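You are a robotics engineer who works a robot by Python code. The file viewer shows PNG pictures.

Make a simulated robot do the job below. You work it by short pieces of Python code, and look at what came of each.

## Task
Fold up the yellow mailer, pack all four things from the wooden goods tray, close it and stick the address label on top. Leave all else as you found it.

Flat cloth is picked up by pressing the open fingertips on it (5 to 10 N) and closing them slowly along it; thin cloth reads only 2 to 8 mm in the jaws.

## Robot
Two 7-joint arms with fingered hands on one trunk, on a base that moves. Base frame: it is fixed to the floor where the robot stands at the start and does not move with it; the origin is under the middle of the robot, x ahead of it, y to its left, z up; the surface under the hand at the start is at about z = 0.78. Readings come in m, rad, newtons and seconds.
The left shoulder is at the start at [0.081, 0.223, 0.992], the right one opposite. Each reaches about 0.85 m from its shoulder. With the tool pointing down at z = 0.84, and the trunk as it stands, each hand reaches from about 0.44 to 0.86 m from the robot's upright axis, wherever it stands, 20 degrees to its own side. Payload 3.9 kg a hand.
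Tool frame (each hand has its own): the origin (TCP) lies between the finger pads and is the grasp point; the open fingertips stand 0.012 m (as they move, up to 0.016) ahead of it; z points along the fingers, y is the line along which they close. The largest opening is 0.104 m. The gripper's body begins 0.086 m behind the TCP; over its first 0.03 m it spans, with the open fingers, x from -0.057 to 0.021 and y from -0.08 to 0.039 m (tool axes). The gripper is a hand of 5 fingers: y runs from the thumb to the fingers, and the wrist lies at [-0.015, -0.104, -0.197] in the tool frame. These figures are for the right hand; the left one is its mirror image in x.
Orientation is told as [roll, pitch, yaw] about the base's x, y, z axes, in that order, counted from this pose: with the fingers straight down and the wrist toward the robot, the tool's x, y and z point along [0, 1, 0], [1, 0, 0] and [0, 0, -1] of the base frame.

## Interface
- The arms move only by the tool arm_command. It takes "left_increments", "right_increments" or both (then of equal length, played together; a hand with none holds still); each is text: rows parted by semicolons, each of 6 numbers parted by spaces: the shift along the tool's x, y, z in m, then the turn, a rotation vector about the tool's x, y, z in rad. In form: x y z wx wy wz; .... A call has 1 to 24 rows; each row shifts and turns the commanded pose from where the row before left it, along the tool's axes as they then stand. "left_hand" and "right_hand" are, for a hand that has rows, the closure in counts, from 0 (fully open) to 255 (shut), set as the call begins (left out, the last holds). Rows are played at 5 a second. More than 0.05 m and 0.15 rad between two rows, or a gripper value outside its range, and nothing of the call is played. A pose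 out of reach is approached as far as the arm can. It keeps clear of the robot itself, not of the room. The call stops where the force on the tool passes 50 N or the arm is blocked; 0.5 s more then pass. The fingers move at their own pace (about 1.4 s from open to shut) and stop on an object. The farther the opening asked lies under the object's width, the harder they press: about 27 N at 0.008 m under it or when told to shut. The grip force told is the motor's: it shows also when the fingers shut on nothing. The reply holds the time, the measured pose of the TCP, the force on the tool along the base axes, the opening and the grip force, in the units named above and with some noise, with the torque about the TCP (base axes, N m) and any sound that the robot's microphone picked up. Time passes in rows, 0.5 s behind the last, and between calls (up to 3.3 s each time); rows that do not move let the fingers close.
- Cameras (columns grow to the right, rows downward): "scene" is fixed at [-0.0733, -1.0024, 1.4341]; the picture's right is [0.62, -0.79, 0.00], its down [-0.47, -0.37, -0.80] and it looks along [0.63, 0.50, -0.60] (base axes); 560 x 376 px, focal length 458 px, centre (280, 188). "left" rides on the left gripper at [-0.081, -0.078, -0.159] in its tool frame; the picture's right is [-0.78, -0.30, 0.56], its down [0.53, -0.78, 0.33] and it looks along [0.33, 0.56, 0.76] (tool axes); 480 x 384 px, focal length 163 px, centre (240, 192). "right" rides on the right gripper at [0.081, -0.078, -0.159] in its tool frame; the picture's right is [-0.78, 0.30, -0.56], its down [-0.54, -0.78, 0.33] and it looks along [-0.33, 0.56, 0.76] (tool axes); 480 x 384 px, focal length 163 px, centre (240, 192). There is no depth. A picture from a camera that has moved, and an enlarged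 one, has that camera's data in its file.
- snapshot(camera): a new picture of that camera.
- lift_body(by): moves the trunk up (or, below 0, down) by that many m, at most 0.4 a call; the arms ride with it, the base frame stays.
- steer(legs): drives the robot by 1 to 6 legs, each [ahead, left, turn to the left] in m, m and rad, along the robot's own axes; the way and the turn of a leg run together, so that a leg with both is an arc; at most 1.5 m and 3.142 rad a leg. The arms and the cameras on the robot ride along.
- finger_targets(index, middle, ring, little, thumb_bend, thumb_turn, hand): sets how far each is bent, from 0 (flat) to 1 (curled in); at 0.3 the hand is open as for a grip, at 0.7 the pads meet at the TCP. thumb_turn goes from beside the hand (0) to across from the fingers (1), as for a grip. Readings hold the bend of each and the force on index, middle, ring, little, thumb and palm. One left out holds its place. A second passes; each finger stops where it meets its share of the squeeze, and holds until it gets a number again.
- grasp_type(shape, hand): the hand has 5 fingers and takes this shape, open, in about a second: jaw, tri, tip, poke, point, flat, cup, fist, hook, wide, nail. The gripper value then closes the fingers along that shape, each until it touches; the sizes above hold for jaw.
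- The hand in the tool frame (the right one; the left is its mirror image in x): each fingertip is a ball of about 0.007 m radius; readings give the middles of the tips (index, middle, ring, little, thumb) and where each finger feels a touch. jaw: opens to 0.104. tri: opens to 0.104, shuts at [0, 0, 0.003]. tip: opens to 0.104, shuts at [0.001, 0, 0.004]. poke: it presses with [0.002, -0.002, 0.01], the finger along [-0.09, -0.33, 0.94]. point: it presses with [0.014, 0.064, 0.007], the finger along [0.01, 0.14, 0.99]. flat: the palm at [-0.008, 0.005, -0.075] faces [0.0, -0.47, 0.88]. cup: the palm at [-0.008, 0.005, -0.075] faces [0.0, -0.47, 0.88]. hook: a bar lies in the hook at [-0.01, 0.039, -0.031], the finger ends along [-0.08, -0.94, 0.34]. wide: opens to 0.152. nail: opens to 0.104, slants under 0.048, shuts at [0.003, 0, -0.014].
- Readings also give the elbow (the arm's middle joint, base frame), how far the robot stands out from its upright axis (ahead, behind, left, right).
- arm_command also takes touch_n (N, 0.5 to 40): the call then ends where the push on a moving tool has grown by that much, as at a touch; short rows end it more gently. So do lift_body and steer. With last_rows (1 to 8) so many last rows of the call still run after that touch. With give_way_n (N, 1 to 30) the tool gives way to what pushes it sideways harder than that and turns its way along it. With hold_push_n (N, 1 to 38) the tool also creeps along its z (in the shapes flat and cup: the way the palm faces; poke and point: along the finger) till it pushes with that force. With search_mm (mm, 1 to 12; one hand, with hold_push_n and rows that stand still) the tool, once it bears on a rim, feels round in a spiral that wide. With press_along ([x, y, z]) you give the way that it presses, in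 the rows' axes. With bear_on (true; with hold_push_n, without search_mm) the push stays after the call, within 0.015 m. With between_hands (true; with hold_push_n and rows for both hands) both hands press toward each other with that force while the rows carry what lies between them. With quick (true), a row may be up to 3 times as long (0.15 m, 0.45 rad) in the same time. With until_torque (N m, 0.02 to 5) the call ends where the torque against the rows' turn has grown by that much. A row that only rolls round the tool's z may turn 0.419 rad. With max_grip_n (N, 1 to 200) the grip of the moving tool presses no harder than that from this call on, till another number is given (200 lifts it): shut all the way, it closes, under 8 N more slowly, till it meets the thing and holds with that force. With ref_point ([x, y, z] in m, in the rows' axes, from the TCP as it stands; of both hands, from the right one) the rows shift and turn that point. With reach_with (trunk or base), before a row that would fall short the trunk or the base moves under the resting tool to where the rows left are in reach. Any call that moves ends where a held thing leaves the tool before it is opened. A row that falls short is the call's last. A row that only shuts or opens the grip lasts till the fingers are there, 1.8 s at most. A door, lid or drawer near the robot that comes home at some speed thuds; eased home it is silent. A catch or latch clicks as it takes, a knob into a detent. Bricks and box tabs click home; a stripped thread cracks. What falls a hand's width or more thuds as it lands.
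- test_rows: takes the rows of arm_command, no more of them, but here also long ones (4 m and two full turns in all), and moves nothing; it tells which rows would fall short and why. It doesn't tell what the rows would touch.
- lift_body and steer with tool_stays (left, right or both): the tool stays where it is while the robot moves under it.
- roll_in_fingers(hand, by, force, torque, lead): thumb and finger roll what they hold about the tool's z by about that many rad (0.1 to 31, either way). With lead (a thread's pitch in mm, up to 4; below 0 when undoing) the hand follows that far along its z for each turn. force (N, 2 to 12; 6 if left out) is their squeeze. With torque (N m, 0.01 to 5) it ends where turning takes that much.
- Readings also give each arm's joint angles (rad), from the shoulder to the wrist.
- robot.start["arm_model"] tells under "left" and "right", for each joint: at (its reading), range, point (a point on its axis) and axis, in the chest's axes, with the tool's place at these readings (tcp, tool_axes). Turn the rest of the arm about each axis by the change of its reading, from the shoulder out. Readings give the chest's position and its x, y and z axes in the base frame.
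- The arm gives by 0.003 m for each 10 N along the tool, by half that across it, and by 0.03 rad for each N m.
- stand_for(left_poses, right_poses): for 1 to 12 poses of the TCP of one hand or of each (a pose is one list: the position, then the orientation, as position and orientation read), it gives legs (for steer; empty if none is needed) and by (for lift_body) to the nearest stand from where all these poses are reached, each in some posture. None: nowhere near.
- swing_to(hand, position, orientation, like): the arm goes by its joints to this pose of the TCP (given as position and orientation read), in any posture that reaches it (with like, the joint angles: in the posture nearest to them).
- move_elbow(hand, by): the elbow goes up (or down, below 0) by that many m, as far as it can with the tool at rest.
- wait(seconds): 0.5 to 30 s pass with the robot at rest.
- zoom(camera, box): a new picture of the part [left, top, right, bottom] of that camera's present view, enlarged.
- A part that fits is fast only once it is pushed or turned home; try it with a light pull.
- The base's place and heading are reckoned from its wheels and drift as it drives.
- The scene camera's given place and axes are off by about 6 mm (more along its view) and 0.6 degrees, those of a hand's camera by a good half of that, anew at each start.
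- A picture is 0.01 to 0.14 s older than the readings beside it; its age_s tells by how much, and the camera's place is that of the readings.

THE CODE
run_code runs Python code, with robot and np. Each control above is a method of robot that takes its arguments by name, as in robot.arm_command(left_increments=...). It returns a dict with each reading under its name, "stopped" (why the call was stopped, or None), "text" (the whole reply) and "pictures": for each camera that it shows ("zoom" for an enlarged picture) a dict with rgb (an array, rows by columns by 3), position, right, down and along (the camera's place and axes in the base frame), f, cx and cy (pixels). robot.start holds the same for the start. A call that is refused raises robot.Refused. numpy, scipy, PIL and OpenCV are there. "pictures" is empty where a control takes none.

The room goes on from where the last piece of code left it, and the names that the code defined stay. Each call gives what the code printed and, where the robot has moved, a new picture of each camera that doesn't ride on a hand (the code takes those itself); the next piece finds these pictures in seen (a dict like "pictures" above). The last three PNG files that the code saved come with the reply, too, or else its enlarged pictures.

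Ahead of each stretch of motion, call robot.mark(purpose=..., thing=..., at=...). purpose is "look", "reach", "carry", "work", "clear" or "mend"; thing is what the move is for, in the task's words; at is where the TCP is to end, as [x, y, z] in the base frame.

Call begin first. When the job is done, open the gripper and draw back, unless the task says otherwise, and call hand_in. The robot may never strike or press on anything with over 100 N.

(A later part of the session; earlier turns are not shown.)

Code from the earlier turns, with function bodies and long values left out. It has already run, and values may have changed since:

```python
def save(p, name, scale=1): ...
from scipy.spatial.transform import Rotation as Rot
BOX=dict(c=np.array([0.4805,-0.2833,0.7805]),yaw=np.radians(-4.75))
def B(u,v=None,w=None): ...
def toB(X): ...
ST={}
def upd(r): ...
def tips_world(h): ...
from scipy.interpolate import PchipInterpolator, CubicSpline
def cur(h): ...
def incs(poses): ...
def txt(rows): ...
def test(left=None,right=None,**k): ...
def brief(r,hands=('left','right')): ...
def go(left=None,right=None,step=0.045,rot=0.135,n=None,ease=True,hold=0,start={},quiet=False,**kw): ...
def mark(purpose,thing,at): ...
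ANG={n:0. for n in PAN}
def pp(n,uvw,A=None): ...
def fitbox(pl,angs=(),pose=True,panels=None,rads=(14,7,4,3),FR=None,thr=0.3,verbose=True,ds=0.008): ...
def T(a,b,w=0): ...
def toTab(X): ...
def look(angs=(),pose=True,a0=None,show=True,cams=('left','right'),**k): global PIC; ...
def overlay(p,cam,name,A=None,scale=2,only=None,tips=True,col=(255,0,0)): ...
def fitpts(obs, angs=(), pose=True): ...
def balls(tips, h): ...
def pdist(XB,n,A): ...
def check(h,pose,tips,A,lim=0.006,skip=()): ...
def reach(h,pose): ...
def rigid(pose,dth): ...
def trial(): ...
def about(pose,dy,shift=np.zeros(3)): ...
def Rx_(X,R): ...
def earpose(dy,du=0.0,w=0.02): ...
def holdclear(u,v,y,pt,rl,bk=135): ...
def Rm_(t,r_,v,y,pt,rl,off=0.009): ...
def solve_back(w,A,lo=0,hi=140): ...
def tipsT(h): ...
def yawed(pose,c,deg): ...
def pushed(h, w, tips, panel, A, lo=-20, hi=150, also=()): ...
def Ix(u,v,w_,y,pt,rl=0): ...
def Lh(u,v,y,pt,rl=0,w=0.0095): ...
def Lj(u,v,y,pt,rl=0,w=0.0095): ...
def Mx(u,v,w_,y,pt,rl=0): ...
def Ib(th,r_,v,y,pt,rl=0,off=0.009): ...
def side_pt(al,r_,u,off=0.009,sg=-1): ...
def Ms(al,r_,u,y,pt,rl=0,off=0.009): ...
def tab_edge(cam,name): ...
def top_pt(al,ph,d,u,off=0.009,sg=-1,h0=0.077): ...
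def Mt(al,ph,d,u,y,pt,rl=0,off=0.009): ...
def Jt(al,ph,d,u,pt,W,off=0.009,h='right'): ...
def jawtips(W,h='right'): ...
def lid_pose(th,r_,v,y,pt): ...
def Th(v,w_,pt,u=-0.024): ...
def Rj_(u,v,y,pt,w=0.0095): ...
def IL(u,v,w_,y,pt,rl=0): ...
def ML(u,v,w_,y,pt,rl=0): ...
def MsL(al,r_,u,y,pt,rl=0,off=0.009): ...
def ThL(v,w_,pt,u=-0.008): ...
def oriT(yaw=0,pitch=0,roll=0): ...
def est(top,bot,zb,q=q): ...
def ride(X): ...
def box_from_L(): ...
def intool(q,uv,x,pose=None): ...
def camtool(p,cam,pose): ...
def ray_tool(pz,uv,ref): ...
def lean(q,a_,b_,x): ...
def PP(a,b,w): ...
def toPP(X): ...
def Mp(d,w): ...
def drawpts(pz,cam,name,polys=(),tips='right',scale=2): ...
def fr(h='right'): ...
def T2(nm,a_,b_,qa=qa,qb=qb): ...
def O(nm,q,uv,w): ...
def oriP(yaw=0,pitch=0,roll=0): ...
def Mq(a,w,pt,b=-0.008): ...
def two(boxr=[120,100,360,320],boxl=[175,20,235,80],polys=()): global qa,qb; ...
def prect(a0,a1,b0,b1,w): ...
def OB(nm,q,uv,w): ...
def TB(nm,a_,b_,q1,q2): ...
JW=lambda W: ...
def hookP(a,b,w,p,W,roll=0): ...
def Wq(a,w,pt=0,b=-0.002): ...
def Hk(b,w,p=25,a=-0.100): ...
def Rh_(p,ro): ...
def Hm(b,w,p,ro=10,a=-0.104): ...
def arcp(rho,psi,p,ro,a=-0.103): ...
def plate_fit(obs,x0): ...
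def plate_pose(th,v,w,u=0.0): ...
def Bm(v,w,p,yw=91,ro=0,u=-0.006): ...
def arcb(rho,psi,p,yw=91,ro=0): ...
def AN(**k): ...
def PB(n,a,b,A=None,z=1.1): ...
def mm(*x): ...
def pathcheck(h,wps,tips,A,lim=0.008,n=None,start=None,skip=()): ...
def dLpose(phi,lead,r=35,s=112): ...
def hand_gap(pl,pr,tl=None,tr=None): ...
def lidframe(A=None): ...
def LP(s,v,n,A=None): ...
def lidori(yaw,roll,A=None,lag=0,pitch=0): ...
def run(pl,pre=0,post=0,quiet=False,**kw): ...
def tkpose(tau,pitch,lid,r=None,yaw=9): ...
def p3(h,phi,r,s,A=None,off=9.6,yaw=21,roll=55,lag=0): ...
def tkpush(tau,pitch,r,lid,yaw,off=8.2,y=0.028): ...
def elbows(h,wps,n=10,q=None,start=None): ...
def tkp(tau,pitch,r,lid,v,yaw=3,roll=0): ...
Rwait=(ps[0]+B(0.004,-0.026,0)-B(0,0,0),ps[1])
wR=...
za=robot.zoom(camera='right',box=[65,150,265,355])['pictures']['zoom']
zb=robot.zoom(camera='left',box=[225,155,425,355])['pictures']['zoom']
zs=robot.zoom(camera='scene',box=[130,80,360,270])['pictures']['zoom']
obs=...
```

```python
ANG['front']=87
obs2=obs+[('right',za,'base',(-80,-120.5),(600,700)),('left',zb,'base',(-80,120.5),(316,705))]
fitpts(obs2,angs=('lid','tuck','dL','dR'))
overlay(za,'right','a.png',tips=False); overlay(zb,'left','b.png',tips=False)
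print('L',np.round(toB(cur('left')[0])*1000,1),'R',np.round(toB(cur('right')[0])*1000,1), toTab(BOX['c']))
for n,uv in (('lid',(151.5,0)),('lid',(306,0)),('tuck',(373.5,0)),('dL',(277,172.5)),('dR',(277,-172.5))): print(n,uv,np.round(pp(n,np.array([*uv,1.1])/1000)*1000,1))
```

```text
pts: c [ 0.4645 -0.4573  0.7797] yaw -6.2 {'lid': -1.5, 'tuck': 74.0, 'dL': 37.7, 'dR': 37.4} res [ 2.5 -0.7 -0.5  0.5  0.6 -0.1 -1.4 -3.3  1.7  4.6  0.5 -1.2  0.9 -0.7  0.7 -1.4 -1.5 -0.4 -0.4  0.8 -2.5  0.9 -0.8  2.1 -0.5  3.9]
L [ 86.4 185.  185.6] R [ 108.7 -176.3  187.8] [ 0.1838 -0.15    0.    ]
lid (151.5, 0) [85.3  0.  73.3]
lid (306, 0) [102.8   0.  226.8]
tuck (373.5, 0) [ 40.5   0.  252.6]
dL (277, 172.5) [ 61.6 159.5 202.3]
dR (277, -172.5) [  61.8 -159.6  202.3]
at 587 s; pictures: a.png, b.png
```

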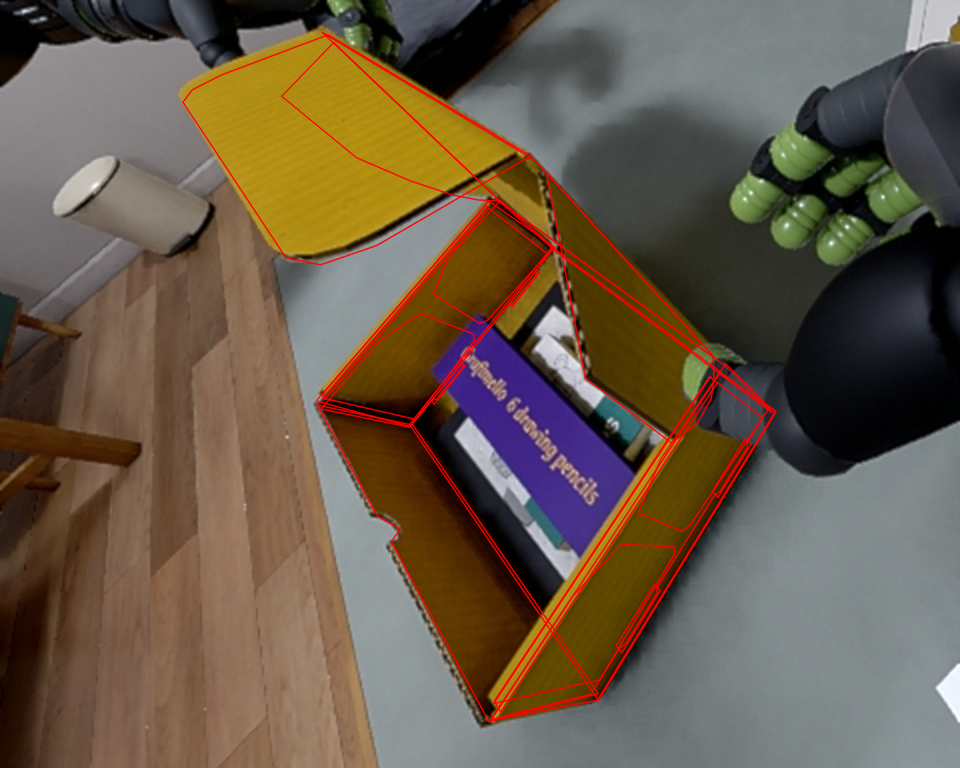

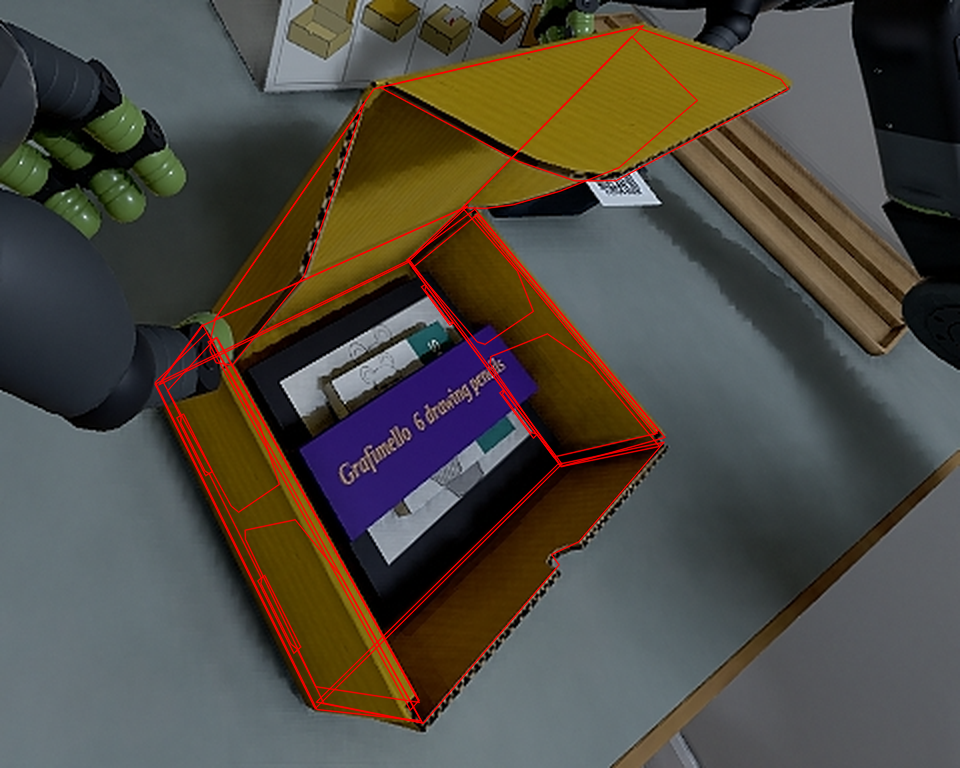

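```python
t40={'left':np.array(ST['left_fingertips']),'right':np.array(ST['right_fingertips'])}
SW=[(37.5,54,114,13),(60,47,111,9.6),(80,41,108,9.6),(103,39,106,9.6)]
def sweep(h): return [p3(h,ph,r_,s_,ANG,off=of) for ph,r_,s_,of in SW]
def rollp(h,al,s,lag,r=39,phi=103): return p3(h,phi,r,s,AN(lid=180-al-ANG['back']),lag=lag)
RO=[(85,101,2,39),(70,99,6,38),(50,99,13,36),(33,99,20,34)]
def roll(h): return [rollp(h,*x) for x in RO]
for h in ('left','right'):
    for x,ps in zip(SW,sweep(h)): print(h,x,np.round(toB(ps[0])*1000),'%.3f'%reach(h,ps),check(h,ps,t40[h],AN(dL=x[0],dR=x[0]),0.008))
    for x,ps in zip(RO,roll(h)): print(h,x,np.round(toB(ps[0])*1000),'%.3f'%reach(h,ps),check(h,ps,t40[h],AN(dL=103,dR=103,lid=180-x[0]-ANG['back']),0.012))
    print(np.round(toB(ST[h+'_elbow'])*1000)); elbows(h,sweep(h)+roll(h),n=8)
r=test(left=sweep('left')+roll('left'),right=sweep('right')+roll('right'))
print('table edge in B',np.round(toB(T(0,-0.7,0)),3),np.round(toB(T(0,0.2,0)),3))
```

```text
left (37.5, 54, 114, 13) [103. 153. 188.] 0.637 ['dL:th1.0 +2out@(265,164)']
left (60, 47, 111, 9.6) [ 89. 134. 186.] 0.617 ['dL:th1.0 -1out@(262,158)']
left (80, 41, 108, 9.6) [ 86. 118. 183.] 0.608 ['lid:idx1.0 +4out@(263,103)', 'dL:th1.0 -0out@(259,152)']
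left (103, 39, 106, 9.6) [ 84. 102. 182.] 0.601 ['lid:idx1.0 +2out@(261,87)', 'dL:th1.0 +0out@(257,150)']
left (85, 101, 2, 39) [ 63. 102. 173.] 0.568 ['lid:idx1.0 +2out@(255,87)', 'dL:th1.0 +0out@(252,150)']
left (70, 99, 6, 38) [ 40. 103. 161.] 0.536 ['lid:mid1.0 +3out@(235,96)', 'dL:th1.0 +0out@(251,149)']
left (50, 99, 13, 36) [ 16. 103. 139.] 0.510 ['lid:mid1.0 +3out@(229,97)', 'dL:th1.0 +0out@(251,147)']
left (33, 99, 20, 34) [  4. 104. 115.] 0.503 ['lid:mid1.0 +2out@(223,97)', 'dL:th1.0 +0out@(251,145)', 'sL:th1.0 +12out@(-18,202)', 'iL:th1.0 +12out@(-18,178)']
[-270.  311.  310.]
  el [-273.  313.  308.] wr [ 24. 373. 289.] [ 1.4   0.61 -1.31  0.76  2.4  -1.21 -0.22] e0.000
  el [-230.  267.  319.] wr [ 55. 368. 291.] [ 1.45  0.42 -1.32  0.42  2.41 -1.42 -0.32] e0.000
  el [-230.  266.  315.] wr [ 66. 332. 290.] [ 1.44  0.42 -1.33  0.53  2.4  -1.4  -0.25] e0.000
  el [-257.  295.  301.] wr [ 46. 298. 281.] [ 1.38  0.54 -1.33  0.87  2.39 -1.2  -0.18] e0.000
  el [-290.  322.  286.] wr [ 12. 298. 267.] [ 1.3   0.66 -1.28  1.09  2.39 -1.05 -0.28] e0.000
  el [-322.  339.  269.] wr [-22. 299. 248.] [ 1.2   0.75 -1.22  1.25  2.4  -0.92 -0.43] e0.000
  el [-351.  348.  249.] wr [-52. 299. 222.] [ 1.07  0.81 -1.14  1.37  2.44 -0.83 -0.62] e0.000
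  el [-374.  348.  225.] wr [-77. 299. 190.] [ 0.93  0.84 -1.04  1.42  2.49 -0.78 -0.86] e0.000
  el [-383.  345.  213.] wr [-86. 300. 174.] [ 0.86  0.83 -0.99  1.43  2.52 -0.78 -0.97] e0.000
right (37.5, 54, 114, 13) [ 103. -153.  188.] 0.463 ['dR:th1.0 +3out@(265,-164)']
right (60, 47, 111, 9.6) [  89. -134.  186.] 0.451 ['lid:idx1.0 +7out@(266,-118)', 'dR:th1.0 -1out@(262,-157)']
right (80, 41, 108, 9.6) [  86. -118.  183.] 0.449 ['lid:idx1.0 +2out@(263,-103)', 'dR:th1.0 -1out@(259,-151)']
right (103, 39, 106, 9.6) [  84. -102.  182.] 0.450 ['lid:idx1.0 +0out@(261,-87)', 'dR:th1.0 -0out@(257,-150)']
right (85, 101, 2, 39) [  63. -102.  173.] 0.416 ['lid:idx1.0 +0out@(255,-87)', 'dR:th1.0 -0out@(252,-150)']
right (70, 99, 6, 38) [  40. -103.  161.] 0.383 ['lid:idx1.0 +1out@(249,-87)', 'dR:th1.0 -0out@(250,-149)']
right (50, 99, 13, 36) [  16. -103.  139.] 0.358 ['lid:idx1.0 +3out@(243,-87)', 'dR:th1.0 -0out@(250,-147)']
right (33, 99, 20, 34) [   4. -104.  115.] 0.356 ['lid:mid1.0 +3out@(223,-97)', 'dR:th1.0 -0out@(250,-145)']
[-166. -469.  148.]
  el [-165. -469.  147.] wr [  84. -373.  291.] [ 0.66  0.54 -0.14  1.6   1.35 -1.32  0.57] e0.000
  el [-163. -457.  143.] wr [  76. -345.  292.] [ 0.67  0.5  -0.18  1.63  1.3  -1.3   0.64] e0.000
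  el [-165. -438.  134.] wr [  60. -303.  286.] [ 0.66  0.44 -0.24  1.69  1.21 -1.27  0.72] e0.000
  el [-185. -445.  120.] wr [  30. -298.  275.] [ 0.58  0.44 -0.24  1.8   1.14 -1.18  0.68] e0.000
  el [-210. -455.  106.] wr [  -1. -299.  261.] [ 0.48  0.46 -0.24  1.91  1.08 -1.09  0.61] e0.000
  el [-237. -464.   94.] wr [ -30. -299.  242.] [ 0.37  0.46 -0.23  2.    1.02 -0.98  0.51] e0.000
  el [-266. -473.   84.] wr [ -56. -299.  218.] [ 0.26  0.46 -0.24  2.06  0.97 -0.85  0.39] e0.000
  el [-294. -482.   78.] wr [ -78. -299.  189.] [ 0.16  0.47 -0.26  2.08  0.96 -0.69  0.23] e0.000
  el [-304. -487.   78.] wr [ -86. -300.  174.] [ 0.12  0.48 -0.27  2.07  0.97 -0.6   0.15] e0.000
10 rows: left hand would fall short: row 2 (row 2: the arm is stretched; short by 0.009 m and 0.035 rad; another posture of the arm reaches the last pose; with reach_with the robot looks for a place from which the rows are in reach)
left fingertips at the last pose, as now bent (base frame): [[0.495, -0.369, 0.912], [0.507, -0.361, 0.903], [0.519, -0.351, 0.897], [0.53, -0.335, 0.898], [0.46, -0.342, 0.879]]
right fingertips at the last pose, as now bent (base frame): [[0.474, -0.547, 0.909], [0.484, -0.557, 0.9], [0.493, -0.57, 0.895], [0.502, -0.588, 0.895], [0.434, -0.567, 0.876]]
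table edge in B [-0.277 -0.509  0.   ] [-0.12   0.377  0.   ]
at 587 s; pictures: scene
```

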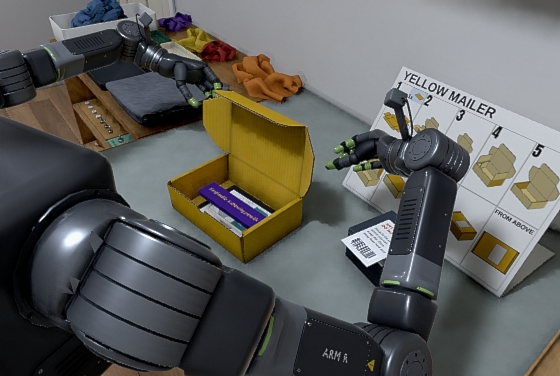

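```python
SW=[(37.5,54,114,13,11),(60,47,111,9.6,16),(80,41,108,9.6,20),(103,39,106,9.6,21)]
def sweep(h): return [p3(h,ph,r_,s_,ANG,off=of,yaw=(yw if h=='left' else 21)) for ph,r_,s_,of,yw in SW]
for h in ('left',):
    for x,ps in zip(SW,sweep(h)): print(h,x,np.round(toB(ps[0])*1000),'%.3f'%reach(h,ps),check(h,ps,t40[h],AN(dL=x[0],dR=x[0]),0.008))
    N,C,Rr=balls(t40[h],h); ps=sweep(h)[0]; d,sg,X=pdist(toB(ps[0]+C@ps[1].T),'dL',ANG); print([(n,round((dd-rr)*1000)) for n,dd,rr in zip(N,d,Rr) if n.startswith('th')])
r=test(left=sweep('left')+roll('left'),right=sweep('right')+roll('right'))
```

```text
left (37.5, 54, 114, 13, 11) [104. 157. 187.] 0.606 ['dL:th1.0 +2out@(265,164)']
left (60, 47, 111, 9.6, 16) [ 90. 136. 186.] 0.601 ['dL:th1.0 -1out@(262,158)']
left (80, 41, 108, 9.6, 20) [ 86. 119. 183.] 0.605 ['lid:idx1.0 +4out@(263,104)', 'dL:th1.0 -0out@(259,152)']
left (103, 39, 106, 9.6, 21) [ 84. 102. 182.] 0.601 ['lid:idx1.0 +2out@(261,87)', 'dL:th1.0 +0out@(257,150)']
[('th0.0', 77), ('th0.2', 57), ('th0.4', 41), ('th0.6', 27), ('th0.8', 12), ('th0.9', 8), ('th1.0', 3)]
9 rows: every row is in reach
left fingertips at the last pose, as now bent (base frame): [[0.495, -0.369, 0.912], [0.507, -0.361, 0.903], [0.519, -0.351, 0.897], [0.53, -0.335, 0.898], [0.46, -0.342, 0.879]]
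right fingertips at the last pose, as now bent (base frame): [[0.474, -0.547, 0.909], [0.484, -0.557, 0.9], [0.493, -0.57, 0.895], [0.502, -0.588, 0.895], [0.434, -0.567, 0.876]]
at 587 s; pictures: scene
```

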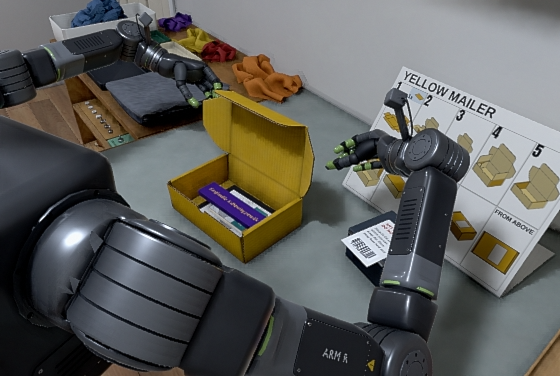

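```python
def sync(W,ns,start={}):
    # W: hand -> waypoints; ns: rows for each stretch; both hands pass their waypoints at the same rows
    out={}
    for h,w in W.items():
        w=[start.get(h) or cur(h)]+list(w); t=np.r_[0,np.cumsum(ns)].astype(float); ts=np.arange(int(t[-1])+1)
        P=PchipInterpolator(t,np.array([x[0] for x in w]))(ts); Q=Rot.from_matrix(np.array([x[1] for x in w])).as_quat()
        for i in range(1,len(Q)):
            if Q[i]@Q[i-1]<0: Q[i]*=-1
        Rm=Rot.from_quat(PchipInterpolator(t,Q)(ts)).as_matrix(); out[h]=list(incs(list(zip(P,Rm))))
    return out
def tpl(pl):
    t=robot.test_rows(**{h+'_increments':txt(v) for h,v in pl.items()}); print(t['text'].split('\n')[0]); return 'every row is in reach' in t['text']
mark('reach','dust flaps of the yellow mailer',cur('right')[0])
r=upd(robot.move_elbow(hand='right',by=0.15)); brief(r); print(np.round(toB(ST['right_elbow'])*1000))
pl=sync({h:sweep(h) for h in ('left','right')},[3,3,3,4])
if tpl(pl):
    mark('work','dust flaps of the yellow mailer',sweep('right')[-1][0])
    run(pl,post=2); fr('left'); fr('right'); print(np.round(toB(ST['right_elbow'])*1000))
    ANG.update(dL=98,dR=98); look((),pose=False)
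```

```text
L tcpB [ 86.5 184.9 185.5] ypr [ -9.1  -3.6 -55.2] F_B [ 0.3  0.  -0.5] w 0.0398 ff [0.0, 0.0, 0.0, 0.0, 0.0, 0.1] q [ 1.4   0.61 -1.3   0.74  2.4  -1.22 -0.23]
R tcpB [ 109.2 -176.6  187.2] ypr [ 12.5 -10.4  57. ] F_B [-0.1 -0.7 -1. ] w 0.0398 ff [0.0, 0.1, 0.0, 0.1, 0.1, 0.1] q [ 1.17  1.02 -1.17  1.6   2.   -0.68  0.5 ]
[-145. -573.  294.]
every row is in reach
  > left_mean force: [0.3, 2.84, 1.04]
  > left_touch: [-, -, -, -, [-0.0039, -0.0268, 0.0079]]
  > right_mean force: [-0.69, -2.97, 1.21]
  > right_touch: [-, -, -, -, [0.0045, -0.0269, 0.0087]]
  > left joints allow a turn about the tool's z of: [0.349, -1.396]
  > right joints allow a turn about the tool's z of: [2.443, -2.094]
L tcpB [ 84.5 105.  183.8] ypr [-11.5 -11.6 -56.8] F_B [-0.1  1.8  2.3] w 0.0399 ff [0.1, 0.0, 0.1, 0.0, 3.0, 0.1] q [ 1.4   0.48 -1.3   0.74  2.36 -1.29 -0.16]
R tcpB [  80.9 -105.   180.8] ypr [ 11.8 -11.3  56.7] F_B [-0.3 -3.6  1.8] w 0.0401 ff [0.0, 0.1, 0.1, 0.1, 2.8, 0.0] q [ 1.25  0.92 -1.3   1.7   1.75 -0.56  0.82]
{'bend': [0.55, 0.55, 0.55, 0.55, 0.55, 1.0], 'finger forces': [0.1, 0.0, 0.1, 0.0, 3.0, 0.1], 'gripper_width': 0.0399, 'gripper_force': 0.0, 'touch': [None, None, None, None, [-0.0039, -0.0268, 0.0079]], 'mean force': [0.3, 2.84, 1.04], 'fingertips': [[-0.0053, 0.028, 0.0034], [0.0113, 0.0259, 0.004], [0.0277, 0.028, 0.0004], [0.0434, 0.0295, -0.0124], [-0.0007, -0.0282, 0.0029]]}
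{'bend': [0.54, 0.55, 0.54, 0.54, 0.54, 1.0], 'finger forces': [0.0, 0.1, 0.1, 0.1, 2.8, 0.0], 'gripper_width': 0.0401, 'gripper_force': 0.1, 'touch': [None, None, None, None, [0.0045, -0.0269, 0.0087]], 'mean force': [-0.69, -2.97, 1.21], 'fingertips': [[0.006, 0.0263, 0.0043], [-0.0114, 0.0274, 0.0036], [-0.0263, 0.0278, 0.0002], [-0.0433, 0.0305, -0.0122], [0.0001, -0.0282, 0.0032]]}
[-122. -544.  298.]
at 592 s; pictures: scene, l.png, r.png
```

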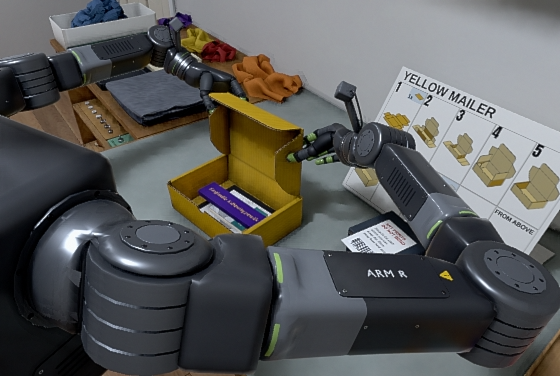

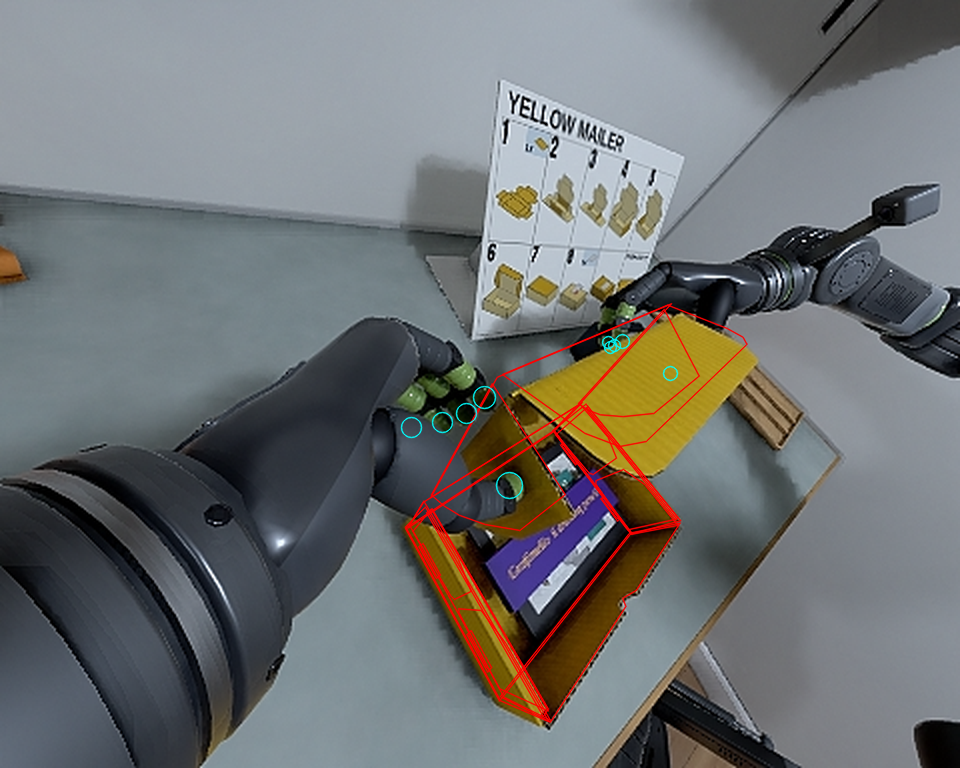

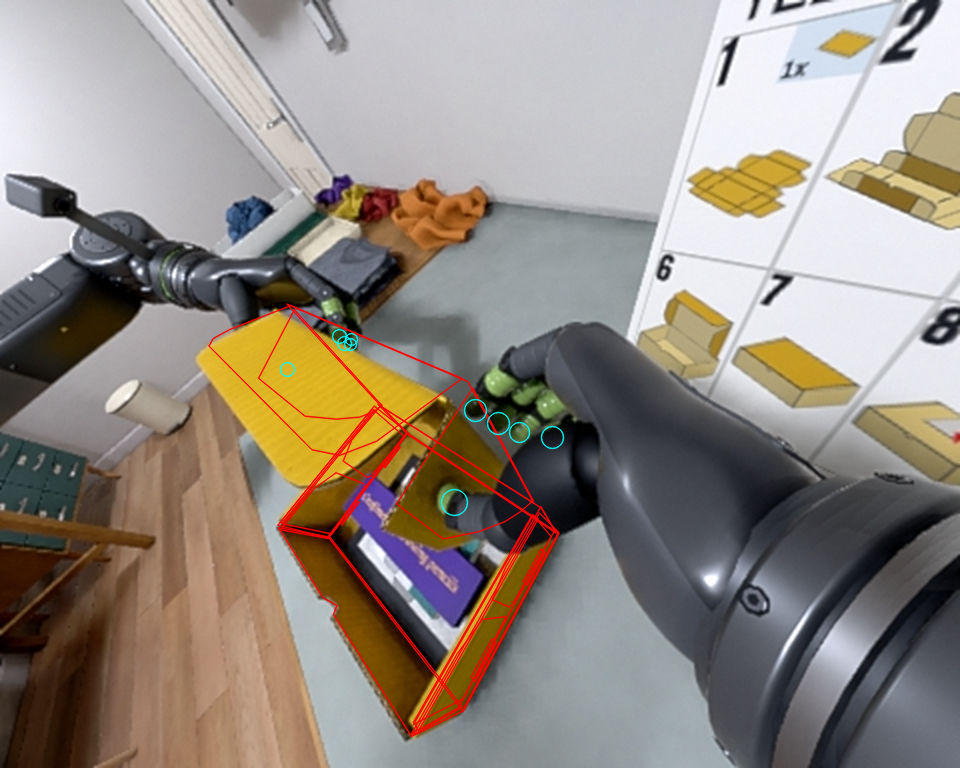

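```python
ANG.update(lid=4,dL=96,dR=96)
za=robot.zoom(camera='right',box=[90,145,290,375])['pictures']['zoom']
zb=robot.zoom(camera='left',box=[195,145,395,375])['pictures']['zoom']
c0=dict(c=BOX['c'].copy(),yaw=BOX['yaw'])
fitbox([('right',za),('left',zb)],angs=['lid','tuck','dL','dR'],pose=False,panels=['tuck','dL','dR','lid'],rads=(9,6,4,3))
overlay(za,'right','a.png'); overlay(zb,'left','b.png')
zs=robot.zoom(camera='scene',box=[150,70,360,250])['pictures']['zoom']; overlay(zs,'scene','s.png')
```

```text
fit: c [ 0.4645 -0.4573  0.7797] yaw -6.2 moved(B) [0. 0. 0.] {'lid': np.float64(3.3), 'tuck': np.float64(71.6), 'dL': np.float64(97.4), 'dR': np.float64(96.6)} n [45, 55] med 1.02
at 592 s; pictures: a.png, b.png, s.png
```

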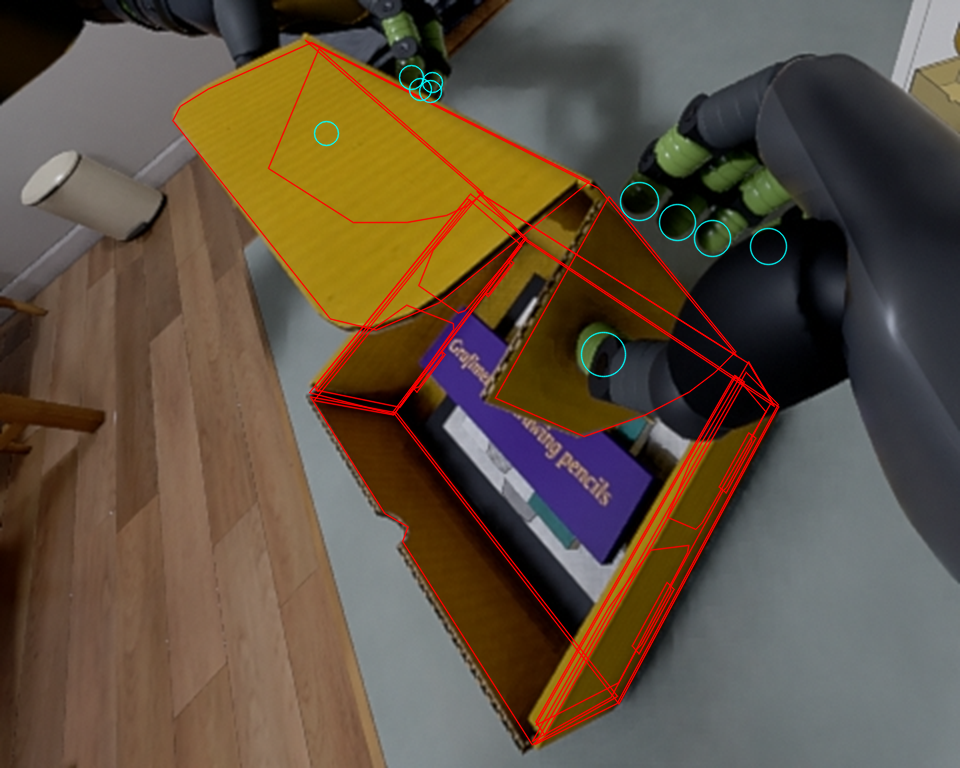

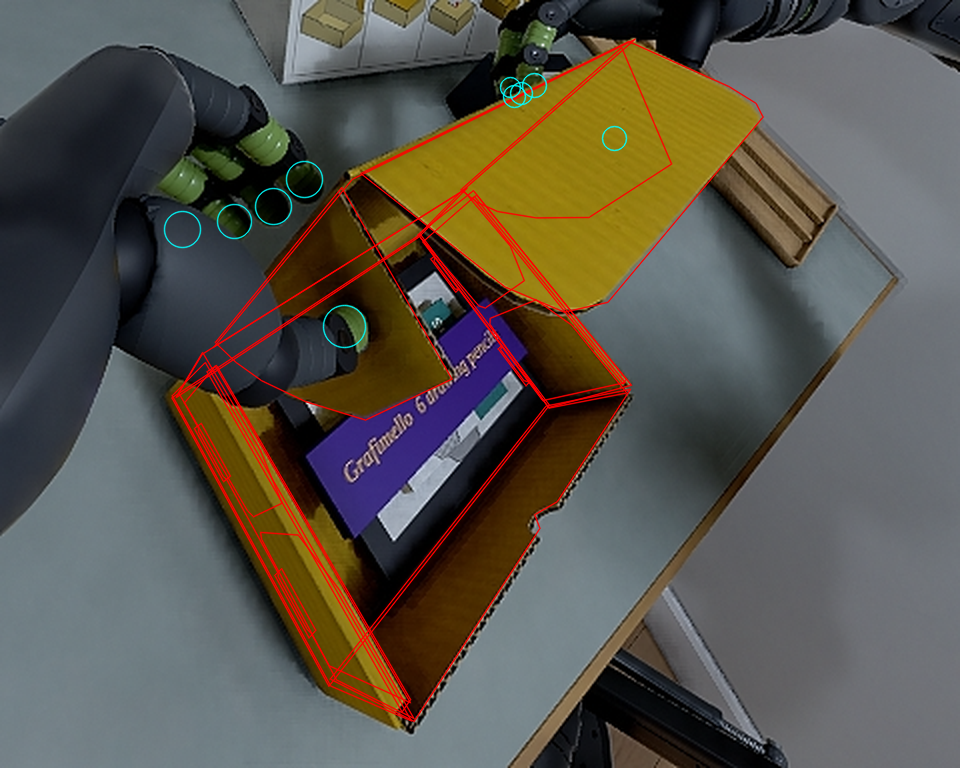

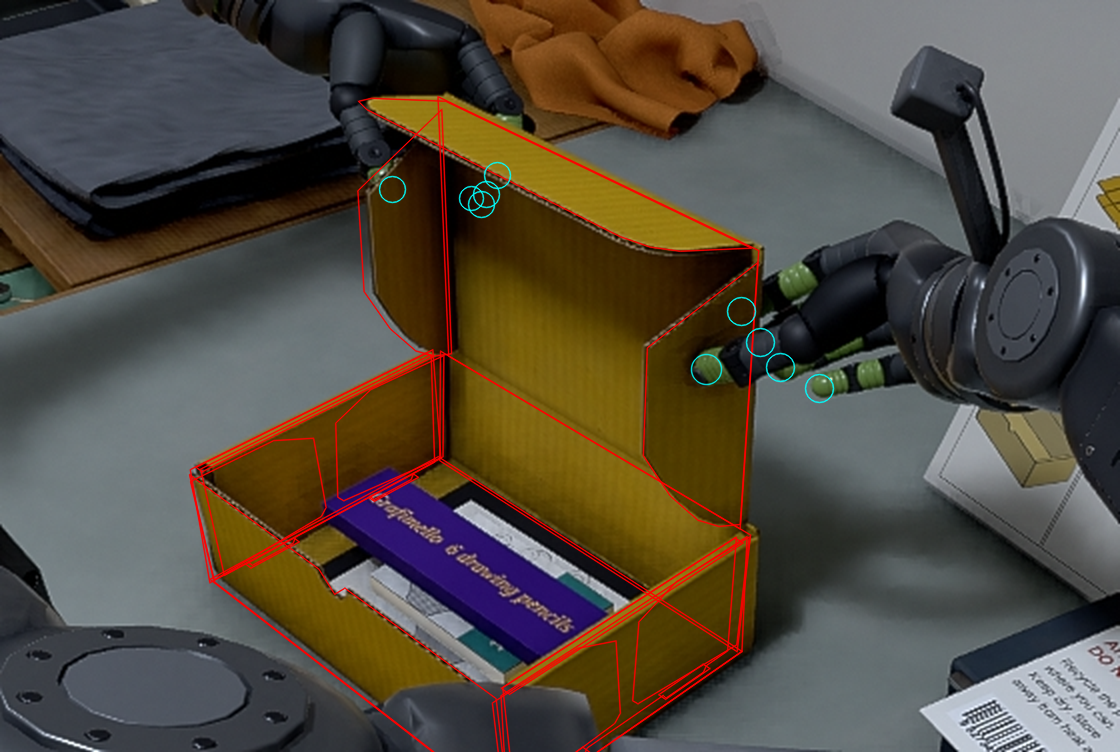

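```python
CM={h:p3(h,103,39,106,AN(lid=-1.5)) for h in ('left','right')}
RO=[(85,101,2,39),(72,99,6,38),(58,99,10,37)]
pl=sync({h:[rollp(h,*x) for x in RO] for h in ('left','right')},[3,3,4],start=CM)
if tpl(pl):
    mark('work','lid of the yellow mailer',rollp('right',33,99,20,34)[0])
    run(pl,post=2); fr('left'); fr('right'); print(np.round(toB(ST['right_elbow'])*1000),np.round(toB(ST['left_elbow'])*1000))
    CM={h:rollp(h,*RO[-1]) for h in ('left','right')}
    ANG.update(lid=37); look((),pose=False)
```

```text
every row is in reach
  > left_mean force: [0.05, 1.1, 0.86]
  > left_touch: [[-0.0071, 0.0208, 0.0061], -, -, -, [-0.0043, -0.0261, 0.0076]]
  > right_mean force: [1.66, -2.35, 1.95]
  > right_touch: [[0.0069, 0.0232, 0.0056], -, -, -, [0.0041, -0.0283, 0.0089]]
  > left joints allow a turn about the tool's z of: [1.047, -2.967]
  > right joints allow a turn about the tool's z of: [2.443, -6.283]
L tcpB [ 25.8 104.8 151.1] ypr [-43.1  28.7 -42.7] F_B [-1.3  1.7  0.6] w 0.0407 ff [1.0, 0.1, 0.0, 0.0, 1.8, 0.0] q [ 1.09  0.8  -1.12  1.33  2.41 -0.87 -0.57]
R tcpB [  22.9 -103.1  149. ] ypr [43.2 28.4 42.9] F_B [ 1.9 -2.3  1.8] w 0.0408 ff [3.0, 0.0, 0.0, 0.1, 1.8, 0.0] q [ 0.87  1.   -1.13  2.04  0.65 -0.32  1.3 ]
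{'bend': [0.55, 0.55, 0.55, 0.55, 0.54, 1.0], 'finger forces': [1.0, 0.1, 0.0, 0.0, 1.8, 0.0], 'gripper_width': 0.0407, 'gripper_force': 0.0, 'touch': [[-0.0071, 0.0208, 0.0061], None, None, None, [-0.0043, -0.0261, 0.0076]], 'mean force': [0.05, 1.1, 0.86], 'fingertips': [[-0.0053, 0.028, 0.0034], [0.0113, 0.0259, 0.004], [0.0277, 0.028, 0.0004], [0.0434, 0.0295, -0.0124], [0.0003, -0.029, 0.003]]}
{'bend': [0.54, 0.55, 0.54, 0.54, 0.54, 1.0], 'finger forces': [3.0, 0.0, 0.0, 0.1, 1.8, 0.0], 'gripper_width': 0.0408, 'gripper_force': 0.1, 'touch': [[0.0069, 0.0232, 0.0056], None, None, None, [0.0041, -0.0283, 0.0089]], 'mean force': [1.66, -2.35, 1.95], 'fingertips': [[0.0062, 0.0276, 0.0048], [-0.0114, 0.0274, 0.0036], [-0.0263, 0.0278, 0.0002], [-0.0433, 0.0305, -0.0122], [0.0001, -0.0282, 0.0032]]}
[-172. -576.  246.] [-345.  341.  253.]
at 594 s; pictures: scene, l.png, r.png
```

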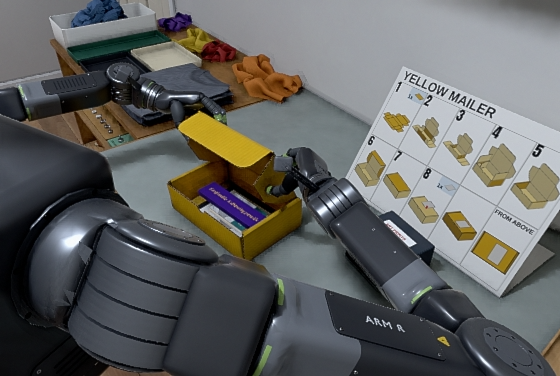

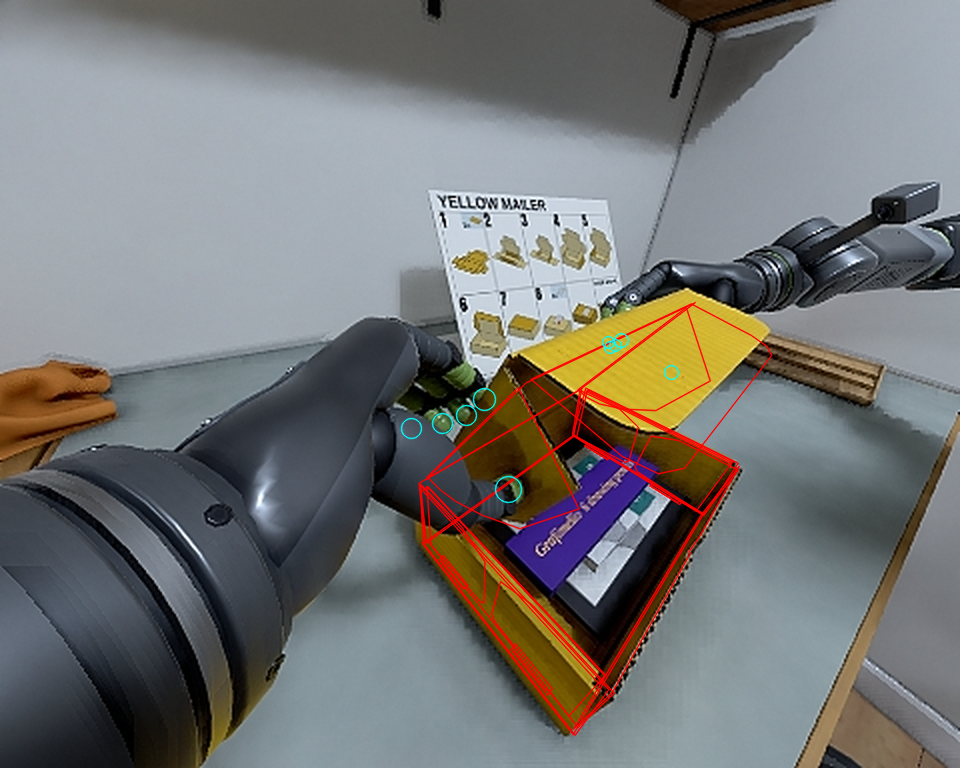

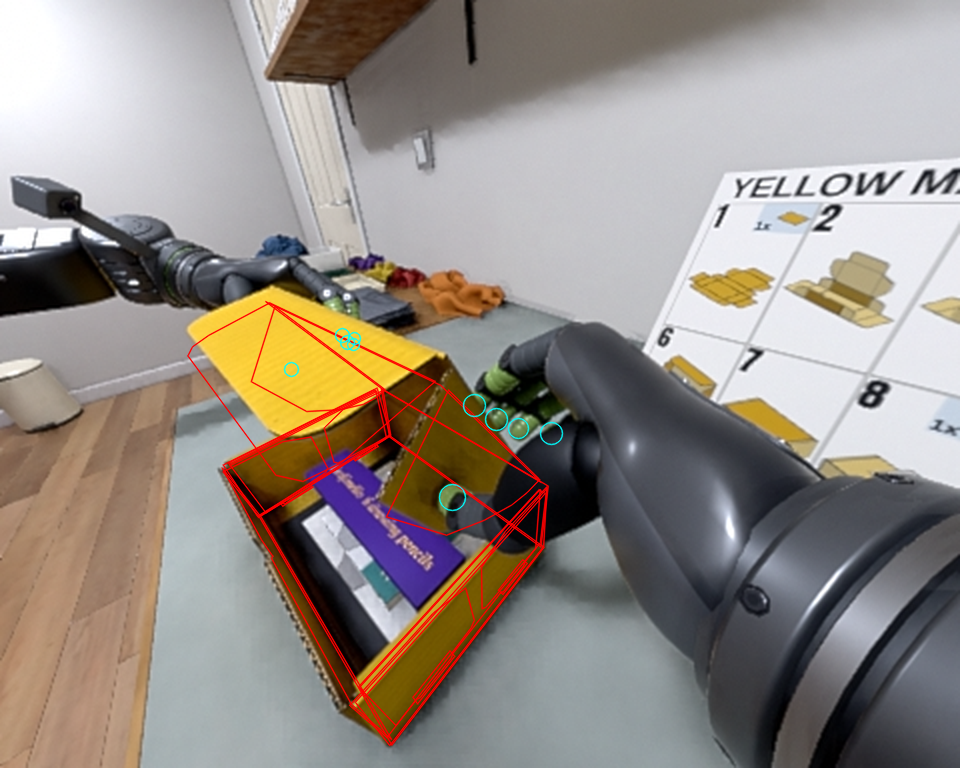

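```python
ANG.update(back=89,lid=27,tuck=73)
za=robot.zoom(camera='right',box=[85,135,295,380])['pictures']['zoom']
zb=robot.zoom(camera='left',box=[195,135,405,380])['pictures']['zoom']
BOX['c']=B(-0.004,0,0)
overlay(za,'right','a.png'); overlay(zb,'left','b.png')
zs=robot.zoom(camera='scene',box=[155,105,335,265])['pictures']['zoom']; save(zs,'s.png',2)
```

```text
at 594 s; pictures: a.png, b.png, s.png
```

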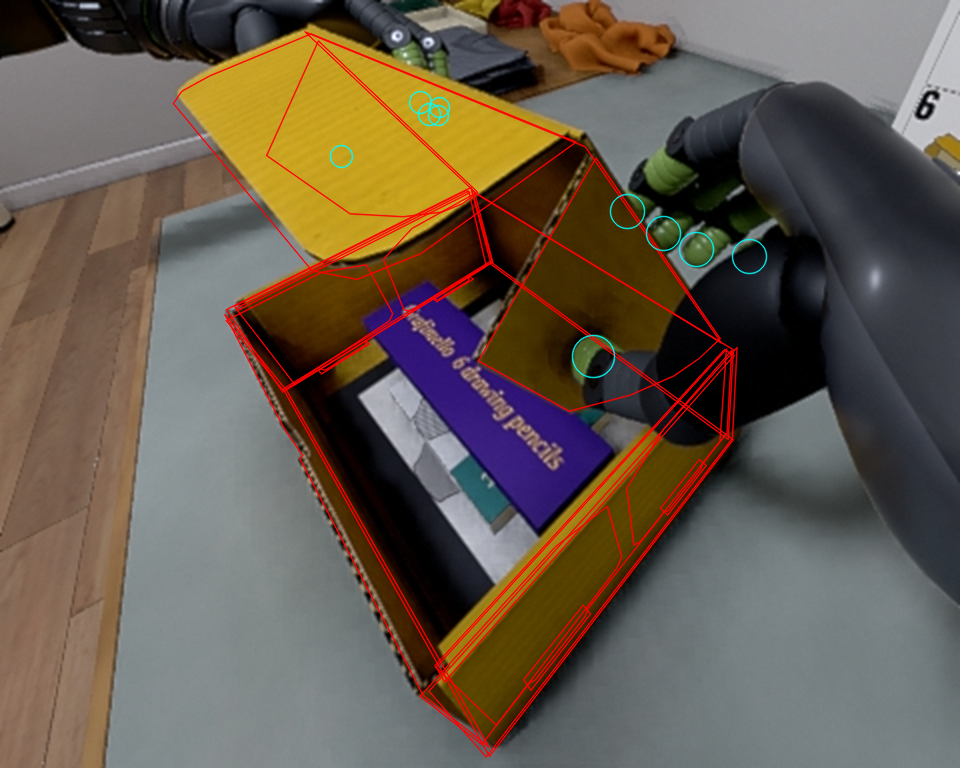

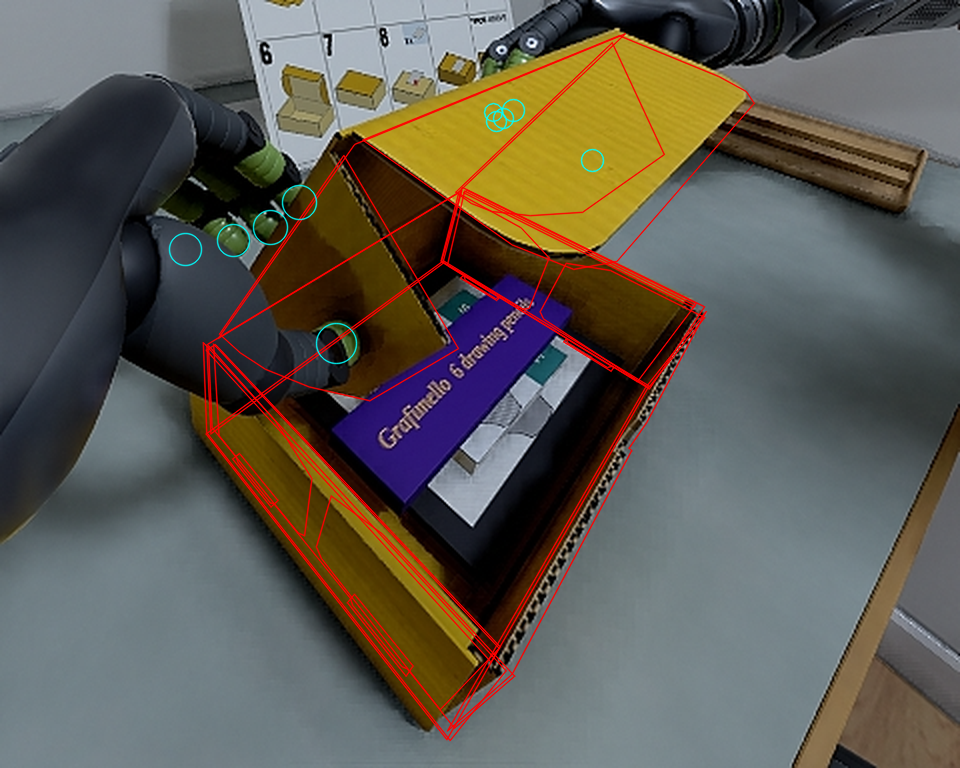

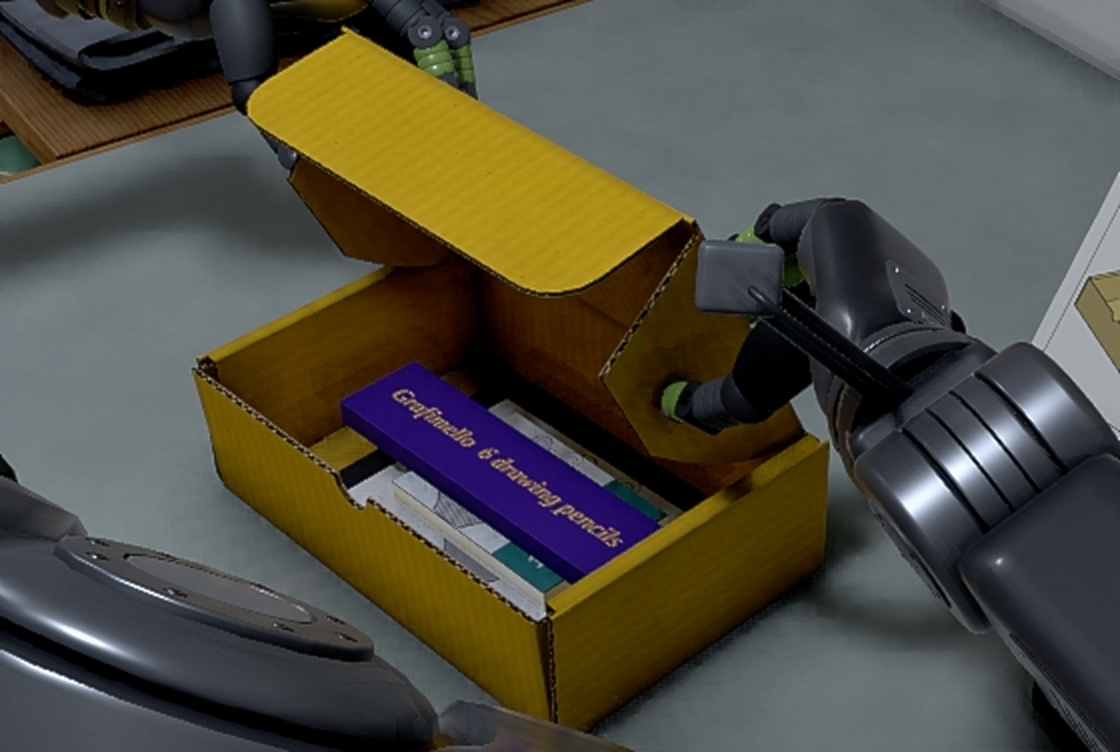

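```python
BOX['c']=B(0.004,0,0)
obs=[('right',za,'lid',(306,-110),(584,141)),('right',za,'dR',(277,-172.5),(478,355)),('right',za,'tuck',(373.5,-86),(313,258)),('right',za,'front',(-152,-117),(422,690)),('right',za,'front',(-152,117),(229,312)),
     ('left',zb,'lid',(306,110),(343,140)),('left',zb,'dL',(277,172.5),(448,340)),('left',zb,'tuck',(373.5,86),(600,246)),('left',zb,'front',(-152,117),(499,671)),('left',zb,'front',(-152,-117),(699,310))]
fitpts(obs,angs=('back','lid','tuck','dL','dR'))
overlay(za,'right','a.png'); overlay(zb,'left','b.png')
o,es,ev,en=lidframe(); print('hinge',np.round(o*1000,1),'alpha',180-ANG['back']-ANG['lid'])
for h in ('left','right'):
    X=toB(tips_world(h))-o; print(h,np.round(np.stack([X@es,X@ev,X@en],1)*1000,1).tolist())
```

```text
pts: c [ 0.4624 -0.4561  0.7797] yaw -6.86 {'back': 89.3, 'lid': 26.1, 'tuck': 72.3, 'dL': 97.9, 'dR': 96.2} res [ 1.5  0.2  0.5 -0.4 -0.1 -0.5 -0.5 -1.4  0.6 -1.1 -0.3 -1.2 -0.1 -0.   1.4  1.7  0.3 -0.7  2.7  1.3]
hinge [79.9  0.  73.6] alpha 64.5945144772061
left [[93.7, 88.9, -9.6], [79.8, 98.2, -10.1], [68.2, 109.1, -15.8], [62.3, 126.8, -23.7], [92.4, 112.2, 42.7]]
right [[92.1, -86.5, -6.9], [78.1, -96.7, -10.0], [67.6, -107.1, -14.1], [60.1, -124.5, -23.6], [90.9, -111.9, 43.2]]
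at 594 s; pictures: a.png, b.png
```

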